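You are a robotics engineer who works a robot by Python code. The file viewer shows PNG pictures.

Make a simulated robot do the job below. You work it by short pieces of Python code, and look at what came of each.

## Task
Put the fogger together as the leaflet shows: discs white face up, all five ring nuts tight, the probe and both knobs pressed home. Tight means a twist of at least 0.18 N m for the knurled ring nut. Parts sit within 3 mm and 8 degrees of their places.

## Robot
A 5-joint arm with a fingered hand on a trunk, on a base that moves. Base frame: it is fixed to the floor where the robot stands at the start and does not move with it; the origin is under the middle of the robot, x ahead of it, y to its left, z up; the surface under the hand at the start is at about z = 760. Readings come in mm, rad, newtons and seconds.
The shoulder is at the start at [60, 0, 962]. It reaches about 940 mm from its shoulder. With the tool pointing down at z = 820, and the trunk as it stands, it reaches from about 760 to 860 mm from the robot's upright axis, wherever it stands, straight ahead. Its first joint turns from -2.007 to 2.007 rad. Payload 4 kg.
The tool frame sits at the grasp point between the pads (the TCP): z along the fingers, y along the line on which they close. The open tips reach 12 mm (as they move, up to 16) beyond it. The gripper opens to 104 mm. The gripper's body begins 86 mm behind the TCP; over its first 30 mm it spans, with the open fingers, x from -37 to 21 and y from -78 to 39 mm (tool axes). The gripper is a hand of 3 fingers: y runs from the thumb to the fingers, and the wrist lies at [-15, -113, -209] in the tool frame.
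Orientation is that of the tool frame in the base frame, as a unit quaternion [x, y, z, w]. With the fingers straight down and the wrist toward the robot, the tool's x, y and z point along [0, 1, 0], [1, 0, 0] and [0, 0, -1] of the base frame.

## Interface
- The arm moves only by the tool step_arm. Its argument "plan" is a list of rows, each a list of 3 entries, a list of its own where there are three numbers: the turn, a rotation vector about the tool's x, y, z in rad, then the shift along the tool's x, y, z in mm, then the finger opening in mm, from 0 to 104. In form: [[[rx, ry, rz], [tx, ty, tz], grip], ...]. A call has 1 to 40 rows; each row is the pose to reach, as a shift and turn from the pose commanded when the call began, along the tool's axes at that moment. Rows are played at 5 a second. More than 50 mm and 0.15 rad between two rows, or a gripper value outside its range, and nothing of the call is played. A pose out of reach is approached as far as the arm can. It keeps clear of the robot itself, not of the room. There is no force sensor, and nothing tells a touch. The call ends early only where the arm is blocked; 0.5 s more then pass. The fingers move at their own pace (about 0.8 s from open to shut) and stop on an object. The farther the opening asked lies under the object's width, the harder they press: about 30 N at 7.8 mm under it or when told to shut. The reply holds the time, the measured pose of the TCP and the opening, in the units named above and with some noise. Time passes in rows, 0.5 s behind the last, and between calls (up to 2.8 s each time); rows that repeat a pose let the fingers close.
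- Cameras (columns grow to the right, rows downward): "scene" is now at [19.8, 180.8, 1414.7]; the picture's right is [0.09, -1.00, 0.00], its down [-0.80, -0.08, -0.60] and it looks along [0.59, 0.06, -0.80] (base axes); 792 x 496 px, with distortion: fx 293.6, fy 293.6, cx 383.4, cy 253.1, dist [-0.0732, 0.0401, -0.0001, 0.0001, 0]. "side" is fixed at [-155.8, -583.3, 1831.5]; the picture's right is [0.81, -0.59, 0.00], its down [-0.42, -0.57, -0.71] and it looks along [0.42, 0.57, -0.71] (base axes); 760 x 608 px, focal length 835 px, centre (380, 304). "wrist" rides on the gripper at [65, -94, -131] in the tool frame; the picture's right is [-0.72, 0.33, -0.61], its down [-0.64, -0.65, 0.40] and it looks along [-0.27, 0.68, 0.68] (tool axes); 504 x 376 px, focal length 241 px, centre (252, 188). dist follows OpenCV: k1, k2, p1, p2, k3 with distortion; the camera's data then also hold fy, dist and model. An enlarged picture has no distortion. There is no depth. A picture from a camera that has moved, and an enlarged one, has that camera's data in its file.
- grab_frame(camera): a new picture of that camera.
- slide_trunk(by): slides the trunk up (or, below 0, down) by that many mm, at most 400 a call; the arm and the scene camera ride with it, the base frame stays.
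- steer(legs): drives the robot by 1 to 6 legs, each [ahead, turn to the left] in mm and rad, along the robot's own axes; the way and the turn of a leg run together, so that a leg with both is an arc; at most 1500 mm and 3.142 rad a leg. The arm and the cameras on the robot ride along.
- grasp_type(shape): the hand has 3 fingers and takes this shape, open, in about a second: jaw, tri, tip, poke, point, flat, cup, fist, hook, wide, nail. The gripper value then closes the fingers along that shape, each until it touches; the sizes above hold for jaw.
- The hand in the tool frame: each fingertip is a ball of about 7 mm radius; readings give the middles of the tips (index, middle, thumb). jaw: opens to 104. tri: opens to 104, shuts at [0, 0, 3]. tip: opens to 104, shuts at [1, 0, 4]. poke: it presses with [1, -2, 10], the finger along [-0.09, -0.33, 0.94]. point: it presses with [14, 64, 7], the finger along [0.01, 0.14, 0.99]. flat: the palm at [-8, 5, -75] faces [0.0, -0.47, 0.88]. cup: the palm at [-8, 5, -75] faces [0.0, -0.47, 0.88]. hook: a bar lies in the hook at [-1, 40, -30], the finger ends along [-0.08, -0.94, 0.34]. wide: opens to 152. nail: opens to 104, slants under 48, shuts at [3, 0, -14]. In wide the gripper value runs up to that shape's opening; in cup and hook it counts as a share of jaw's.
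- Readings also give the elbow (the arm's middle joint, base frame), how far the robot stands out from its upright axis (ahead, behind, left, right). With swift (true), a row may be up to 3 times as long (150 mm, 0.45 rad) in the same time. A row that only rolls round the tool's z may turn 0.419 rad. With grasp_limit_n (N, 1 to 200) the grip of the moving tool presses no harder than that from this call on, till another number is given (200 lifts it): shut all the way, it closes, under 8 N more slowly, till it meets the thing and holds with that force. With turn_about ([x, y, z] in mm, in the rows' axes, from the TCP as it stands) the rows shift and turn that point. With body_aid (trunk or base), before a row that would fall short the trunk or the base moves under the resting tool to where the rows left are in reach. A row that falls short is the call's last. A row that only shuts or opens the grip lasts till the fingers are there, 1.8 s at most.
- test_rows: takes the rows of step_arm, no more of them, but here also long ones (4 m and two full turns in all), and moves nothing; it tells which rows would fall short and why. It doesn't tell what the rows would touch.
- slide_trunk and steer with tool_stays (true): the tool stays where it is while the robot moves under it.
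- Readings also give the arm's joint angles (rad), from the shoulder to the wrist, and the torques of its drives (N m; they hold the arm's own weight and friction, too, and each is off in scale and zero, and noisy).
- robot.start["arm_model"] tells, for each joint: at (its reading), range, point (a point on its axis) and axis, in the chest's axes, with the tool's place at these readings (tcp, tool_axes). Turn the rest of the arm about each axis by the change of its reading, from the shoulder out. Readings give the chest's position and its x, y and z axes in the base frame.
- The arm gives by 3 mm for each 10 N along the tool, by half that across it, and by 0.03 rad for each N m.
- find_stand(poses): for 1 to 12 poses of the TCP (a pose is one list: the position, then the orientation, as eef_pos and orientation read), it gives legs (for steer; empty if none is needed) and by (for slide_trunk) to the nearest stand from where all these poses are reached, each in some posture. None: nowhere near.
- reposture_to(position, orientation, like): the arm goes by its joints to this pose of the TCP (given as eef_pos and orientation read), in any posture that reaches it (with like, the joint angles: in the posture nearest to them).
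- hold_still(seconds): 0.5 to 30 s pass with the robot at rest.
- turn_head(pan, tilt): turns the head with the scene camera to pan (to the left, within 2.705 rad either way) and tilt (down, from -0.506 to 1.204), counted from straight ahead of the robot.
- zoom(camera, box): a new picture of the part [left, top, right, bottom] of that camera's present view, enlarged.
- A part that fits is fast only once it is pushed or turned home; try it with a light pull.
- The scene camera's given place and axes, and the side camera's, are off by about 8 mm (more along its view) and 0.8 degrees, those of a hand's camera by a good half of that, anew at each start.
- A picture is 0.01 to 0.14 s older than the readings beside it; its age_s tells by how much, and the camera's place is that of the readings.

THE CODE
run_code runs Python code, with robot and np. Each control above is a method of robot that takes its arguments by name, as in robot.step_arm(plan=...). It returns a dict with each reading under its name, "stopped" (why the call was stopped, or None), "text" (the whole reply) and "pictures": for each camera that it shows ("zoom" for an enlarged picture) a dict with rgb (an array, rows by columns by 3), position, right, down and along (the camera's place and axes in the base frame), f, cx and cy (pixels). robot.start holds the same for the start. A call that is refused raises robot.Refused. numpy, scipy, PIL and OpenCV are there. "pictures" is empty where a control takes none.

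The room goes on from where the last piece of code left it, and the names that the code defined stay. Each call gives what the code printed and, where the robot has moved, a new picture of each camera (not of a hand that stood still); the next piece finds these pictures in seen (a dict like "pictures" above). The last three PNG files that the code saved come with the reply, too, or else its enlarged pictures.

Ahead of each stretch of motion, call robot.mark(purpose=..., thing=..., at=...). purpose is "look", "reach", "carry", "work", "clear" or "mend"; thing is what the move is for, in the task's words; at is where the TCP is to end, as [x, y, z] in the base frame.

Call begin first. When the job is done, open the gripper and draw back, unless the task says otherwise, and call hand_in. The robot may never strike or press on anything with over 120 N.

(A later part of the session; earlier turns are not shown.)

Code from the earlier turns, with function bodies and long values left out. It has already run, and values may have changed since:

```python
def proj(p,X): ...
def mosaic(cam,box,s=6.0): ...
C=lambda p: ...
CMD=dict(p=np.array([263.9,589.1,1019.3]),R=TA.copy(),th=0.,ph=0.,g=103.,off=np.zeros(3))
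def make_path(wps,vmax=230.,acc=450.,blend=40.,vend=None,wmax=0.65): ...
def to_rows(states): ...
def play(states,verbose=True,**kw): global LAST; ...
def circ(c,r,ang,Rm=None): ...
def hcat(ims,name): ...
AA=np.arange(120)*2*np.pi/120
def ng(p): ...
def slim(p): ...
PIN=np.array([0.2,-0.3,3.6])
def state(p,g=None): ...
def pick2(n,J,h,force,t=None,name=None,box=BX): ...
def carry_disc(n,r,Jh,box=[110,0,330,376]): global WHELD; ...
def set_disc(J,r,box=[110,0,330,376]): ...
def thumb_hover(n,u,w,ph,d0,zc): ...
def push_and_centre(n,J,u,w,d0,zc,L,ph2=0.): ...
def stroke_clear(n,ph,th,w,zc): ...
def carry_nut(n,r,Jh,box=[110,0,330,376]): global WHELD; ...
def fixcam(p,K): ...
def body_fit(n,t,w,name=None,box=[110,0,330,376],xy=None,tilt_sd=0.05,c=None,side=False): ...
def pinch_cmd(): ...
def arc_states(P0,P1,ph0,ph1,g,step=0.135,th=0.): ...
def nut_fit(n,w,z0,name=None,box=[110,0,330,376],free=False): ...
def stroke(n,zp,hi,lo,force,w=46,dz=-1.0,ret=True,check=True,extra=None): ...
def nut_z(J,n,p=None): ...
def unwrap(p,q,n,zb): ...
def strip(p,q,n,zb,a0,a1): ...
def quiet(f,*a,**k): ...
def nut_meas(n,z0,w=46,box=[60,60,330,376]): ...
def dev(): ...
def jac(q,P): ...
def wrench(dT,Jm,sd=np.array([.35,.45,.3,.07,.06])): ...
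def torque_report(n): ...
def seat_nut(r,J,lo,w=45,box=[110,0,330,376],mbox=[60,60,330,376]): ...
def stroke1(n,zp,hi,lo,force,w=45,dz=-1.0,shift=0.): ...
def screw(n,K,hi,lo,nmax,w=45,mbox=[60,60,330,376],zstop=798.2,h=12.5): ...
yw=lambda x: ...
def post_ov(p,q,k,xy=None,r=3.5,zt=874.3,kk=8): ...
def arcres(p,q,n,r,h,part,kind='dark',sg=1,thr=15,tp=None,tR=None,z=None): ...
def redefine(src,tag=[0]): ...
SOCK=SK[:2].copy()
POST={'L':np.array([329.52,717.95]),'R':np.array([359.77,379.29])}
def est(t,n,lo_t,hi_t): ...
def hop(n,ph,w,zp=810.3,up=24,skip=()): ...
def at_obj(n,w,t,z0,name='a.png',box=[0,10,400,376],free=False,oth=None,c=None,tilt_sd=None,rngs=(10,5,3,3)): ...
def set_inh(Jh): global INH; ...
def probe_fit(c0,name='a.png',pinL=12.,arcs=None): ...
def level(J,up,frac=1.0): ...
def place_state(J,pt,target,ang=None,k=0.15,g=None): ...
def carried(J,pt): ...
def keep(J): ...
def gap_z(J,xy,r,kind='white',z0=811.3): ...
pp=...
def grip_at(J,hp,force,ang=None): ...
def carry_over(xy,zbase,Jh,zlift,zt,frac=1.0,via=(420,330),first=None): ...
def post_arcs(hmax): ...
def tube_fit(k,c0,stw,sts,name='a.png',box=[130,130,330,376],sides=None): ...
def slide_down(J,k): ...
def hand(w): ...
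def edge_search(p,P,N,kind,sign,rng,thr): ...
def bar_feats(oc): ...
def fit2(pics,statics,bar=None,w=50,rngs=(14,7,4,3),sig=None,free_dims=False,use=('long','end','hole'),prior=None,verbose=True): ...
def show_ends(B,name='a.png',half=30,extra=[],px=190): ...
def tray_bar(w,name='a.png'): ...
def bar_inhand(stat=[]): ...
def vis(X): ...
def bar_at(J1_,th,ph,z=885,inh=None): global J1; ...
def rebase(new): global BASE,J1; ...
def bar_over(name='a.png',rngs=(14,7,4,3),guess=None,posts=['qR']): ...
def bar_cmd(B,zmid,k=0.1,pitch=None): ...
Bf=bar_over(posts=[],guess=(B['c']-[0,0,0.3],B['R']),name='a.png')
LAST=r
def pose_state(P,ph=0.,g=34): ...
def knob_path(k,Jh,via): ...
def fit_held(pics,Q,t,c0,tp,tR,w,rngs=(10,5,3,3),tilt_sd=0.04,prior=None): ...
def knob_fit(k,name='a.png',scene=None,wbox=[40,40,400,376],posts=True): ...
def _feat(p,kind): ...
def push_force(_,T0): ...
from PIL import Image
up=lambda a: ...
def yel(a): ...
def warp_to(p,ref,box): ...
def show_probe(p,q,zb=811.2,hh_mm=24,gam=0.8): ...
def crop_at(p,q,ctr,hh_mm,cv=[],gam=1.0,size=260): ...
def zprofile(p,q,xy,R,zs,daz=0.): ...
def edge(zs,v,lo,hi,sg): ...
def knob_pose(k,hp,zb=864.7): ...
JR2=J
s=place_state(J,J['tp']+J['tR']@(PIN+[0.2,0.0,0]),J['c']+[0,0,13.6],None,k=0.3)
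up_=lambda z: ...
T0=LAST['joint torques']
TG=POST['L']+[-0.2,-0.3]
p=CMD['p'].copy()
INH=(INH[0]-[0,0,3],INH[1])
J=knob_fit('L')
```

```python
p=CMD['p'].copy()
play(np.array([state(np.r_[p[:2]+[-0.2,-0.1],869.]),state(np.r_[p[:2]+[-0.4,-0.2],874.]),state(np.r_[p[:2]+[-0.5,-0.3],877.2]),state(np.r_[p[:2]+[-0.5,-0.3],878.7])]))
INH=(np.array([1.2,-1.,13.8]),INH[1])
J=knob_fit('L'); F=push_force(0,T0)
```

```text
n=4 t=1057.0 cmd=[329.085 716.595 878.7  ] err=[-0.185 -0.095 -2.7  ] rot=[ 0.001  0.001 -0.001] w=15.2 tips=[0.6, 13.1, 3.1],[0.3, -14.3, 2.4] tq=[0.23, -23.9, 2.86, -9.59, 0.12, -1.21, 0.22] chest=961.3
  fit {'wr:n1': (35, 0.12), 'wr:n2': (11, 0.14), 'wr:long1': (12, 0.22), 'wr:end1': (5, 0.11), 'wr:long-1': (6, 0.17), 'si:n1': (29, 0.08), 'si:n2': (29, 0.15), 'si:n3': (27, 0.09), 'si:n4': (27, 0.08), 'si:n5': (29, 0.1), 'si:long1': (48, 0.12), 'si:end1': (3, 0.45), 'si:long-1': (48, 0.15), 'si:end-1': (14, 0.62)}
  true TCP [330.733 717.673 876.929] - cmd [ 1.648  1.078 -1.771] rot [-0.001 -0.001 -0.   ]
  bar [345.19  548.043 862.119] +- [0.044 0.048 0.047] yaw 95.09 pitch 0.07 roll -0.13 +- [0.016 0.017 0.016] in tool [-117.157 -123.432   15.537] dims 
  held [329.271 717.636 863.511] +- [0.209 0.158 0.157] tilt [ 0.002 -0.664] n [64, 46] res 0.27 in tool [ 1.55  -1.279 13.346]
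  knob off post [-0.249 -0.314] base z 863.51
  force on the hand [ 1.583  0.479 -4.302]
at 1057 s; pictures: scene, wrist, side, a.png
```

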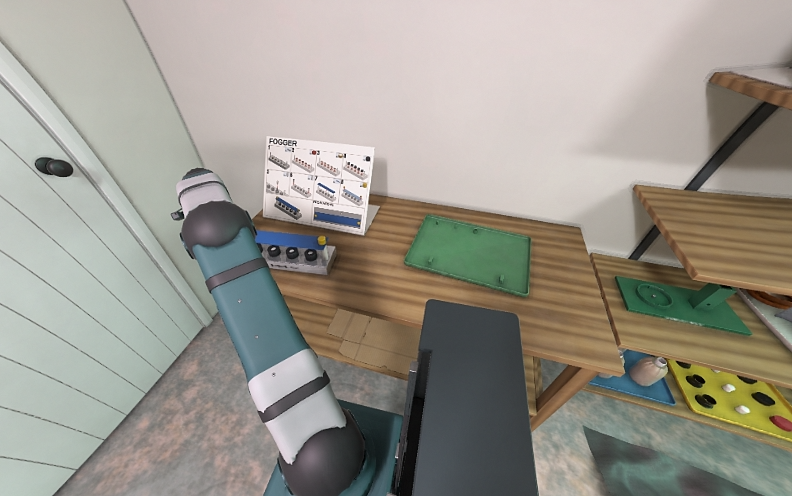

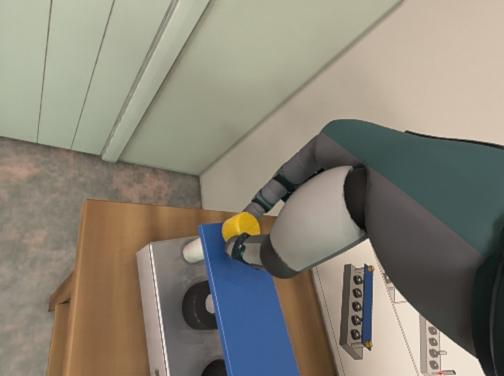

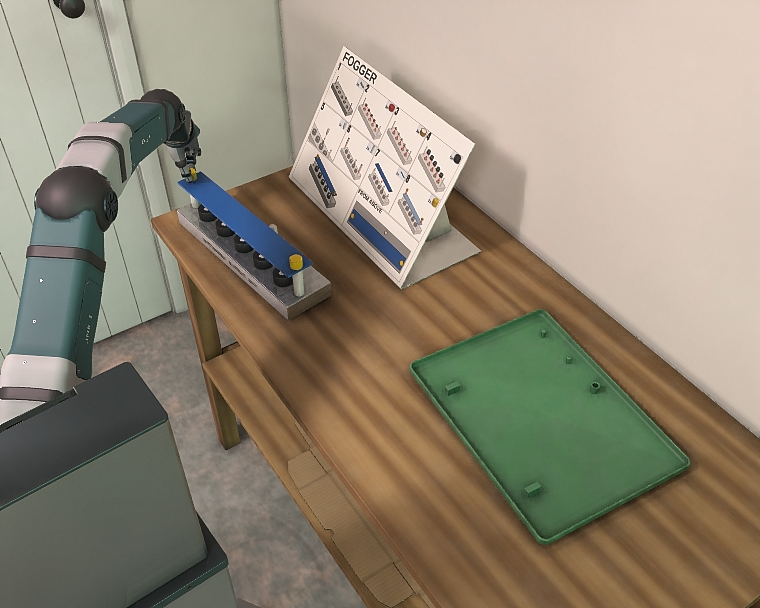

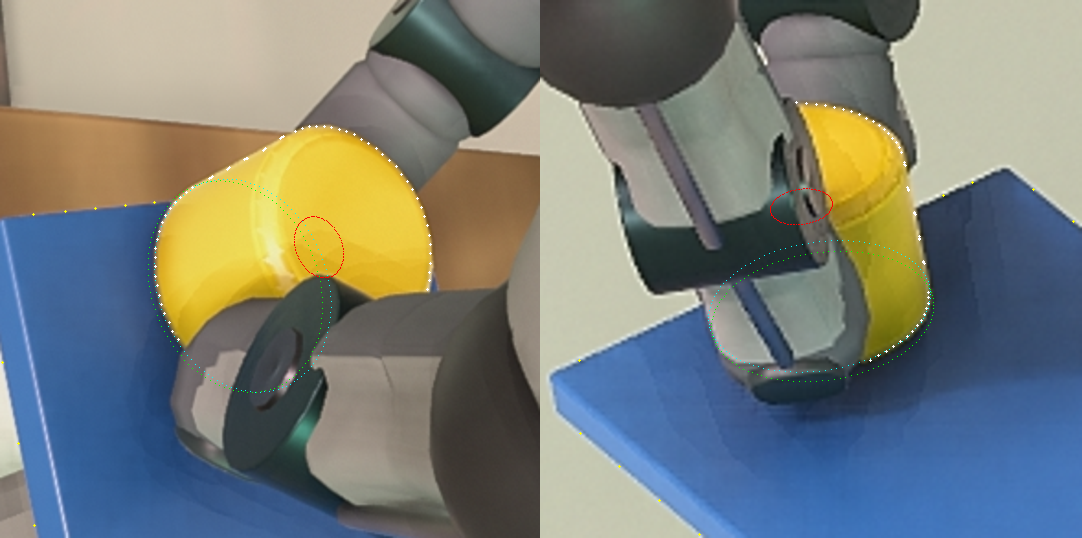

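```python
robot.mark(purpose='clear',thing='knob',at=[270,680,1000])
p=np.r_[CMD['p'][:2],876.3]
play(np.array([state(p),state(p,34)]))
J=knob_fit('L'); JL2=J
```

```text
n=2 t=1058.4 cmd=[329.085 716.595 876.3  ] err=[-0.085 -0.095 -0.3  ] rot=[ 0.001  0.001 -0.001] w=35.4 tips=[-0.2, 23.8, 3.8],[-0.5, -25.9, 3.3] tq=[0.79, -21.35, 2.98, -8.11, 0.04, -0.96, 0.21] chest=961.5
  fit {'wr:n1': (35, 0.12), 'wr:n2': (11, 0.18), 'wr:long1': (12, 0.26), 'wr:end1': (5, 0.16), 'wr:long-1': (6, 0.17), 'si:n1': (29, 0.09), 'si:n2': (29, 0.17), 'si:n3': (27, 0.09), 'si:n4': (27, 0.08), 'si:n5': (29, 0.1), 'si:long1': (48, 0.11), 'si:end1': (4, 0.29), 'si:long-1': (48, 0.15), 'si:end-1': (14, 0.6)}
  true TCP [330.818 717.675 877.079] - cmd [1.733 1.08  0.779] rot [-0.001 -0.001  0.   ]
  bar [345.189 548.041 862.117] +- [0.044 0.048 0.047] yaw 95.09 pitch 0.07 roll -0.13 +- [0.016 0.017 0.016] in tool [-117.086 -123.504   15.615] dims 
  held [329.365 717.701 863.52 ] +- [0.209 0.155 0.152] tilt [ 0.376 -1.421] n [69, 48] res 0.26 in tool [ 1.589 -1.239 13.488]
  knob off post [-0.155 -0.249] base z 863.52
at 1058 s; pictures: scene, wrist, side, a.png
```

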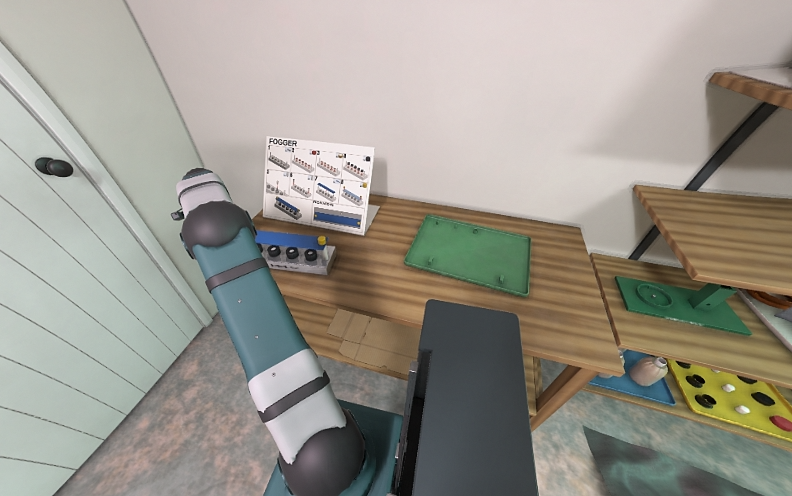

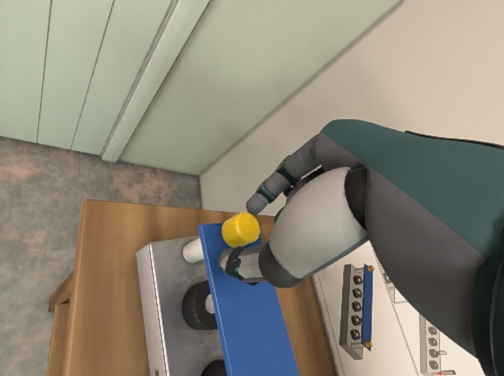

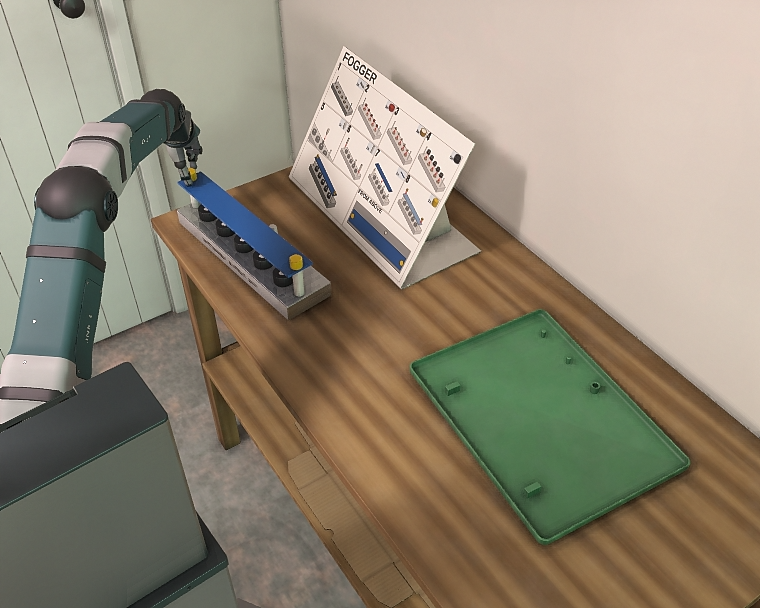

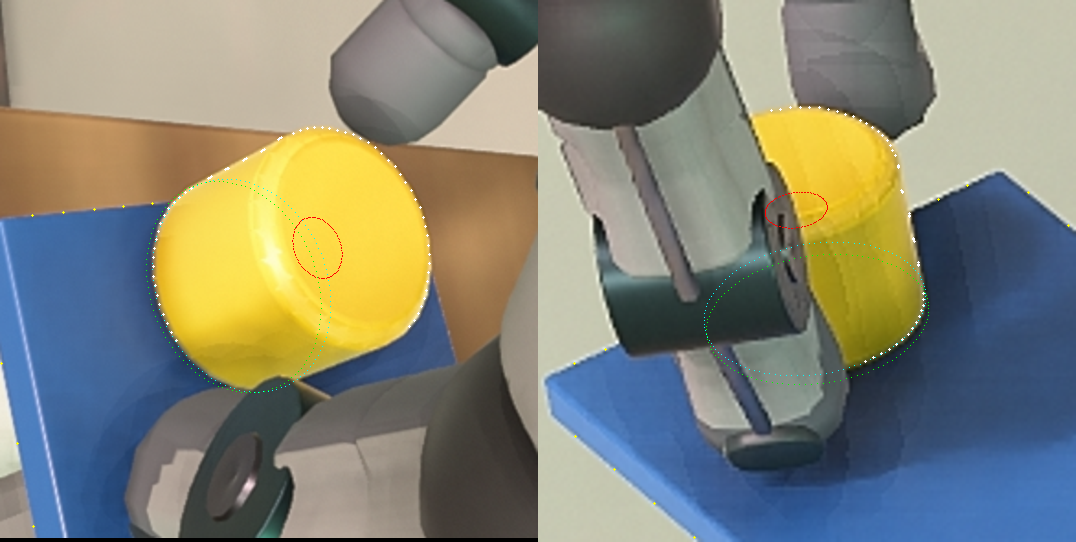

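```python
p=CMD['p'].copy()
st=make_path([dict(p=[p[0],p[1],935],g=42,v=90,b=22),dict(p=[250,660,1000],g=104)])
rows,poses=to_rows(st); t=robot.test_rows(plan=rows)['text']; print(t[:200]); print(np.round(st[:,[0,1,2,5]]).tolist())
if t.startswith('every row'):
    play(st)
    fin=mosaic('side',[160,150,335,325],s=6); Image.fromarray(fin['rgb']).save('a.png')
    ims=[]
    for k,Jr,cols in (('L',JL2,(62,70,78)),('R',JR2,(60,70,80)),('P',JL2,(56,62,68))):
        ref=Jr['pics'][1]; ctr=np.r_[POST[k],871.] if k!='P' else np.r_[SOCK,832.]; m=proj(Jr['Q'][1],ctr); bx=(int(m[0])-60,int(m[1])-60,120,120)
        S2=[warp_to(q_,ref,bx) for q_ in ((ref if k!='P' else Bf['pics'][2]),fin)]; ims+=[up(a).resize((300,300)) for a in S2]
        out=[]
        for a in S2:
            r=[]
            for col in cols:
                v=(yel(a) if k!='P' else a[...,2].astype(float))[:,col-1:col+2].mean(1); g=np.gradient(v); i=1+np.argmax(g[1:50]); r.append(i+0.5*(g[i-1]-g[i+1])/(g[i-1]-2*g[i]+g[i+1]))
            out.append(r)
        print(k,'top edge px, seated vs now',np.round(out,2).tolist())
    hcat(ims,'b.png')
```

```text
every row is in reach
fingertips at the last pose, as now bent (base frame): [[265.0, 681.0, 997.0], [253.0, 653.0, 1049.0], [235.0, 641.0, 997.0]]
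[[329.0, 717.0, 884.0, 35.0], [329.0, 717.0, 901.0, 37.0], [329.0, 716.0, 918.0, 40.0], [324.0, 713.0, 935.0, 45.0], [314.0, 705.0, 948.0, 54.0], [295.0, 692.0, 963.0, 68.0], [271.0, 675.0, 983.0, 88.0], [255.0, 664.0, 996.0, 100.0], [250.0, 660.0, 1000.0, 104.0]]
n=9 t=1060.6 cmd=[ 250.  660. 1000.] err=[-1.  -2.1  0.5] rot=[0.002 0.003 0.002] w=97.9 tips=[0.5, 57.8, 2.4],[0.4, -59.7, 0.4] tq=[0.42, -15.4, 2.59, -8.19, 0.07, -0.87, 0.22] chest=961.5
L top edge px, seated vs now [[17.67, 18.79, 21.65], [17.7, 18.8, 21.71]]
R top edge px, seated vs now [[12.65, 13.8, 17.15], [12.42, 13.66, 16.98]]
P top edge px, seated vs now [[25.62, 25.7, 27.23], [25.88, 26.13, 27.65]]
at 1061 s; pictures: scene, wrist, side, a.png, b.png
```

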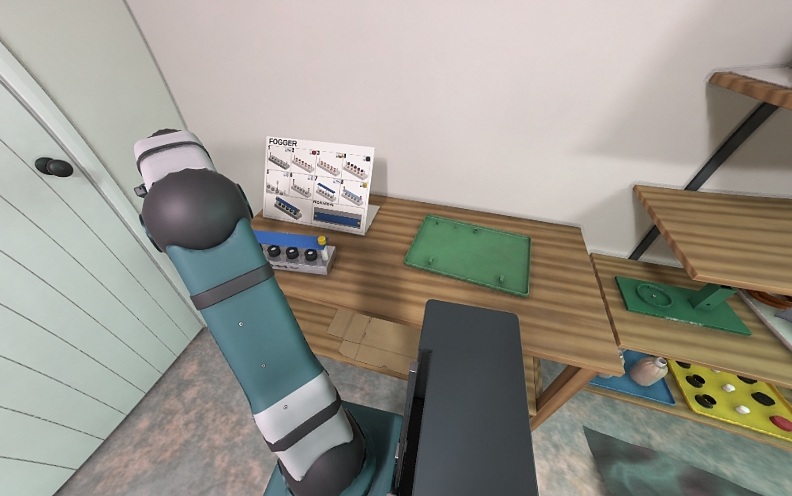

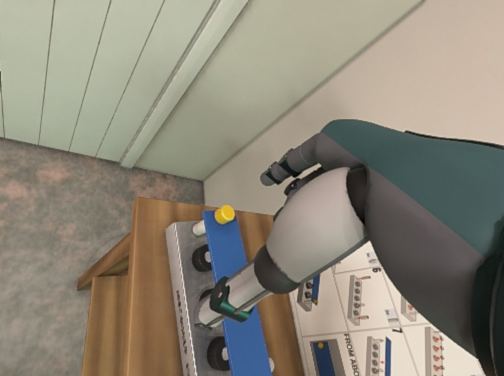

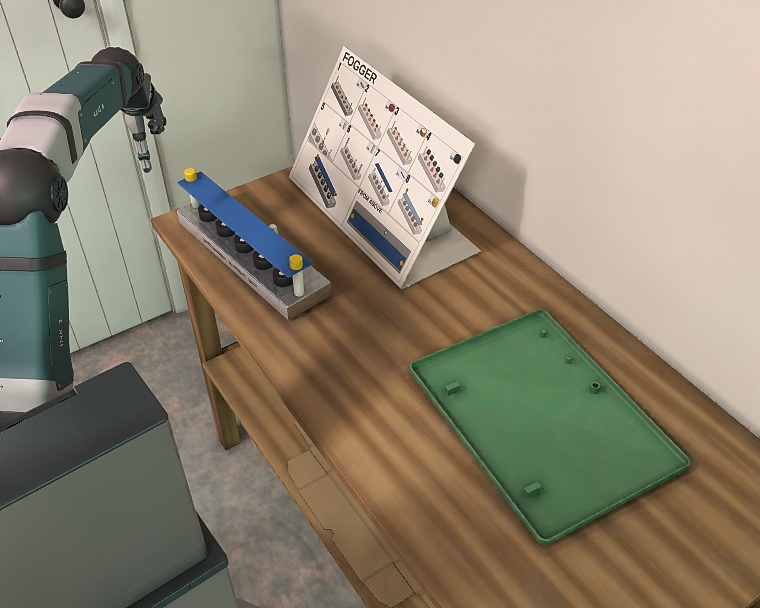

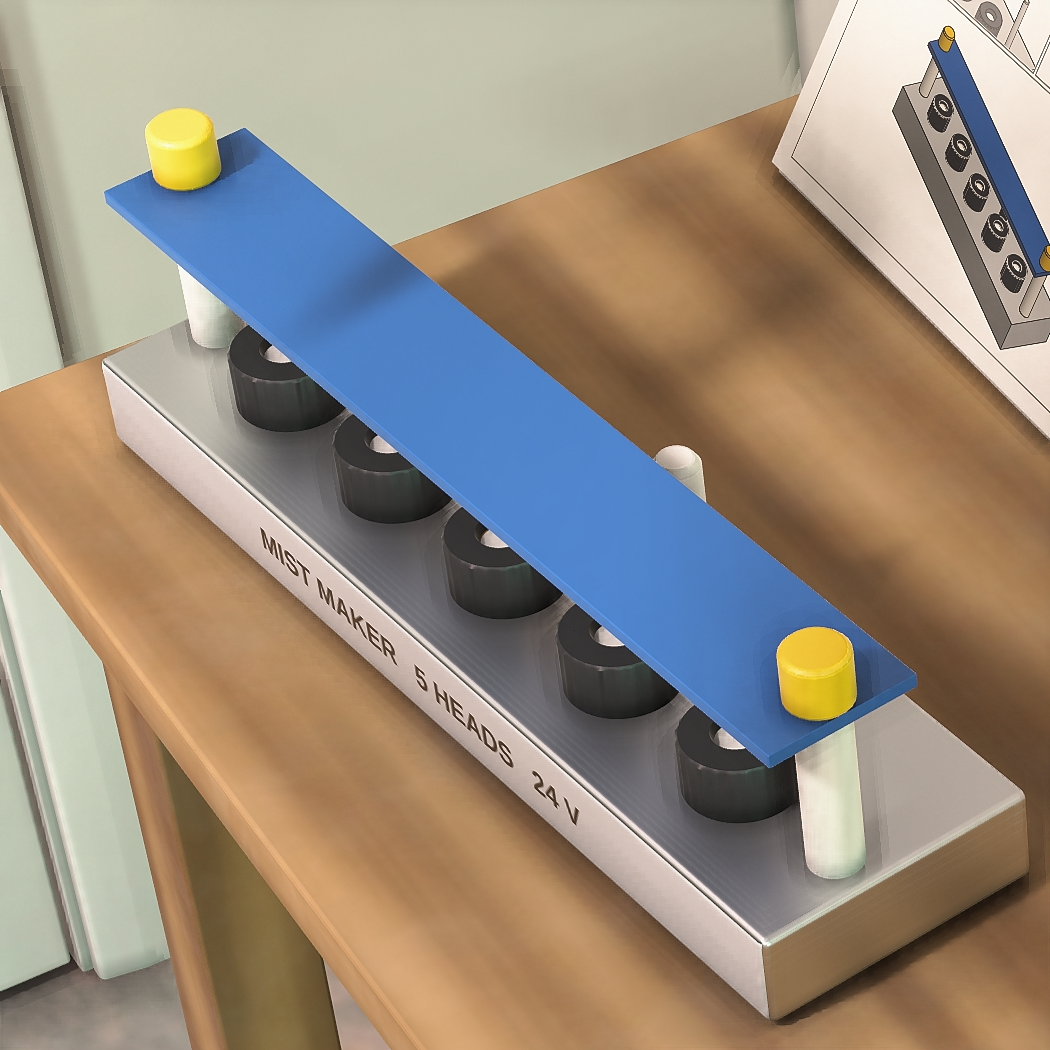

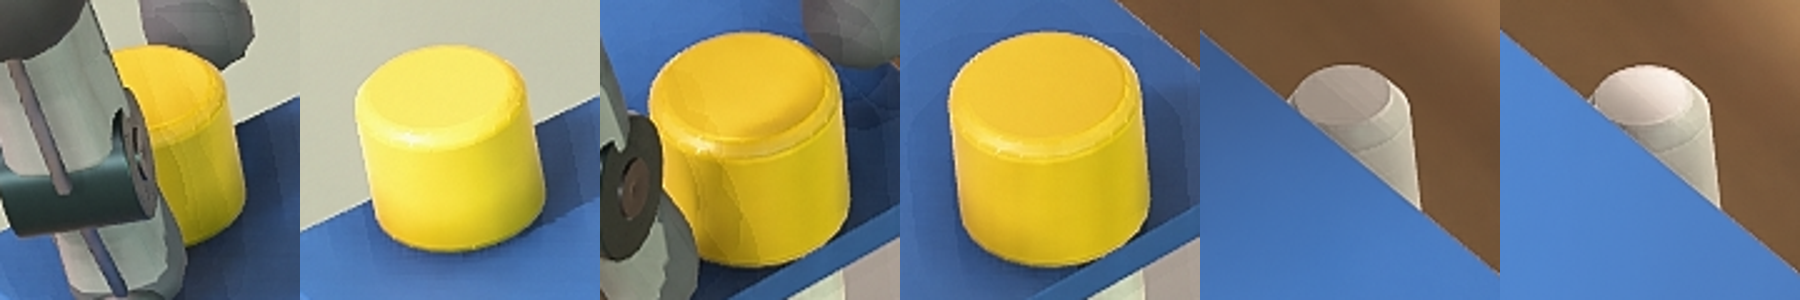

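```python
q=dict(JL2['Q'][1]); q0=C(slim(pp)); print({k:np.round(v,3) for k,v in q.items() if k in('position','along','f','cx','cy')},{k:np.round(v,3) for k,v in q0.items() if k in('position','along','f','cx','cy')})
zs=np.arange(785,850,0.05)
for daz in(-0.9,-0.7,-0.5,-0.3,-0.1):
    v=zprofile(pp,q0,SOCK,8,zs,daz); z0=edge(zs,v,790,803,-1); z1=edge(zs,v,805,818,1); print(daz,round(z0,2),round(z1,2),round(z1-z0,2))
hcat([crop_at(pp,q0,np.r_[SOCK,815.],26,[(proj(q0,circ(np.r_[SOCK,811.2],8,AA)),'red'),(proj(q0,circ(np.r_[SOCK,797.3],8,AA)),'lime'),(proj(q0,circ(np.r_[SOCK,840.6],6.2,AA)),'cyan')],size=400),
      crop_at(fin,JL2['Q'][1]|dict(cx=JL2['Q'][1]['cx']+fin['cx']-JL2['pics'][1]['cx'],cy=JL2['Q'][1]['cy']+fin['cy']-JL2['pics'][1]['cy']),np.r_[SOCK,815.],26,[],size=400)],'a.png')
```

```text
{'position': array([-156.313, -579.497, 1829.019]), 'along': array([ 0.419,  0.578, -0.7  ]), 'f': np.float64(5011.2), 'cx': np.float64(1319.99), 'cy': np.float64(924.103)} {'position': array([-156.266, -579.568, 1829.041]), 'along': array([ 0.419,  0.578, -0.7  ]), 'f': np.float64(5008.1), 'cx': np.float64(1015.6), 'cy': np.float64(697.9)}
-0.9 797.91 811.56 13.65
-0.7 797.45 811.52 14.06
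-0.5 797.26 811.49 14.23
-0.3 797.52 811.57 14.05
-0.1 797.53 811.56 14.03
at 1061 s; pictures: a.png
```

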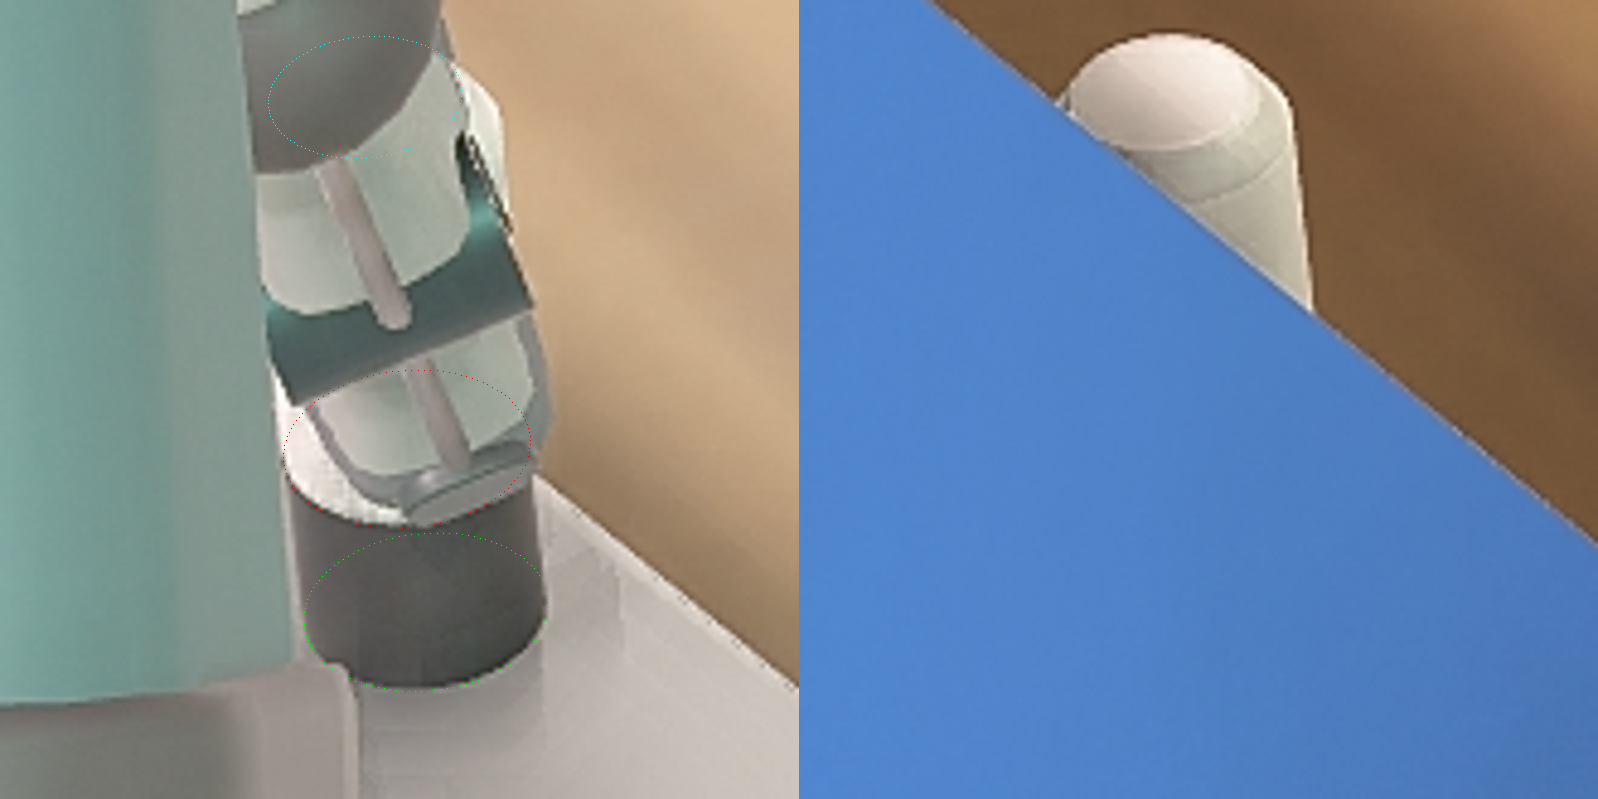

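Request:
hand_in()

```text
Handed in.
```

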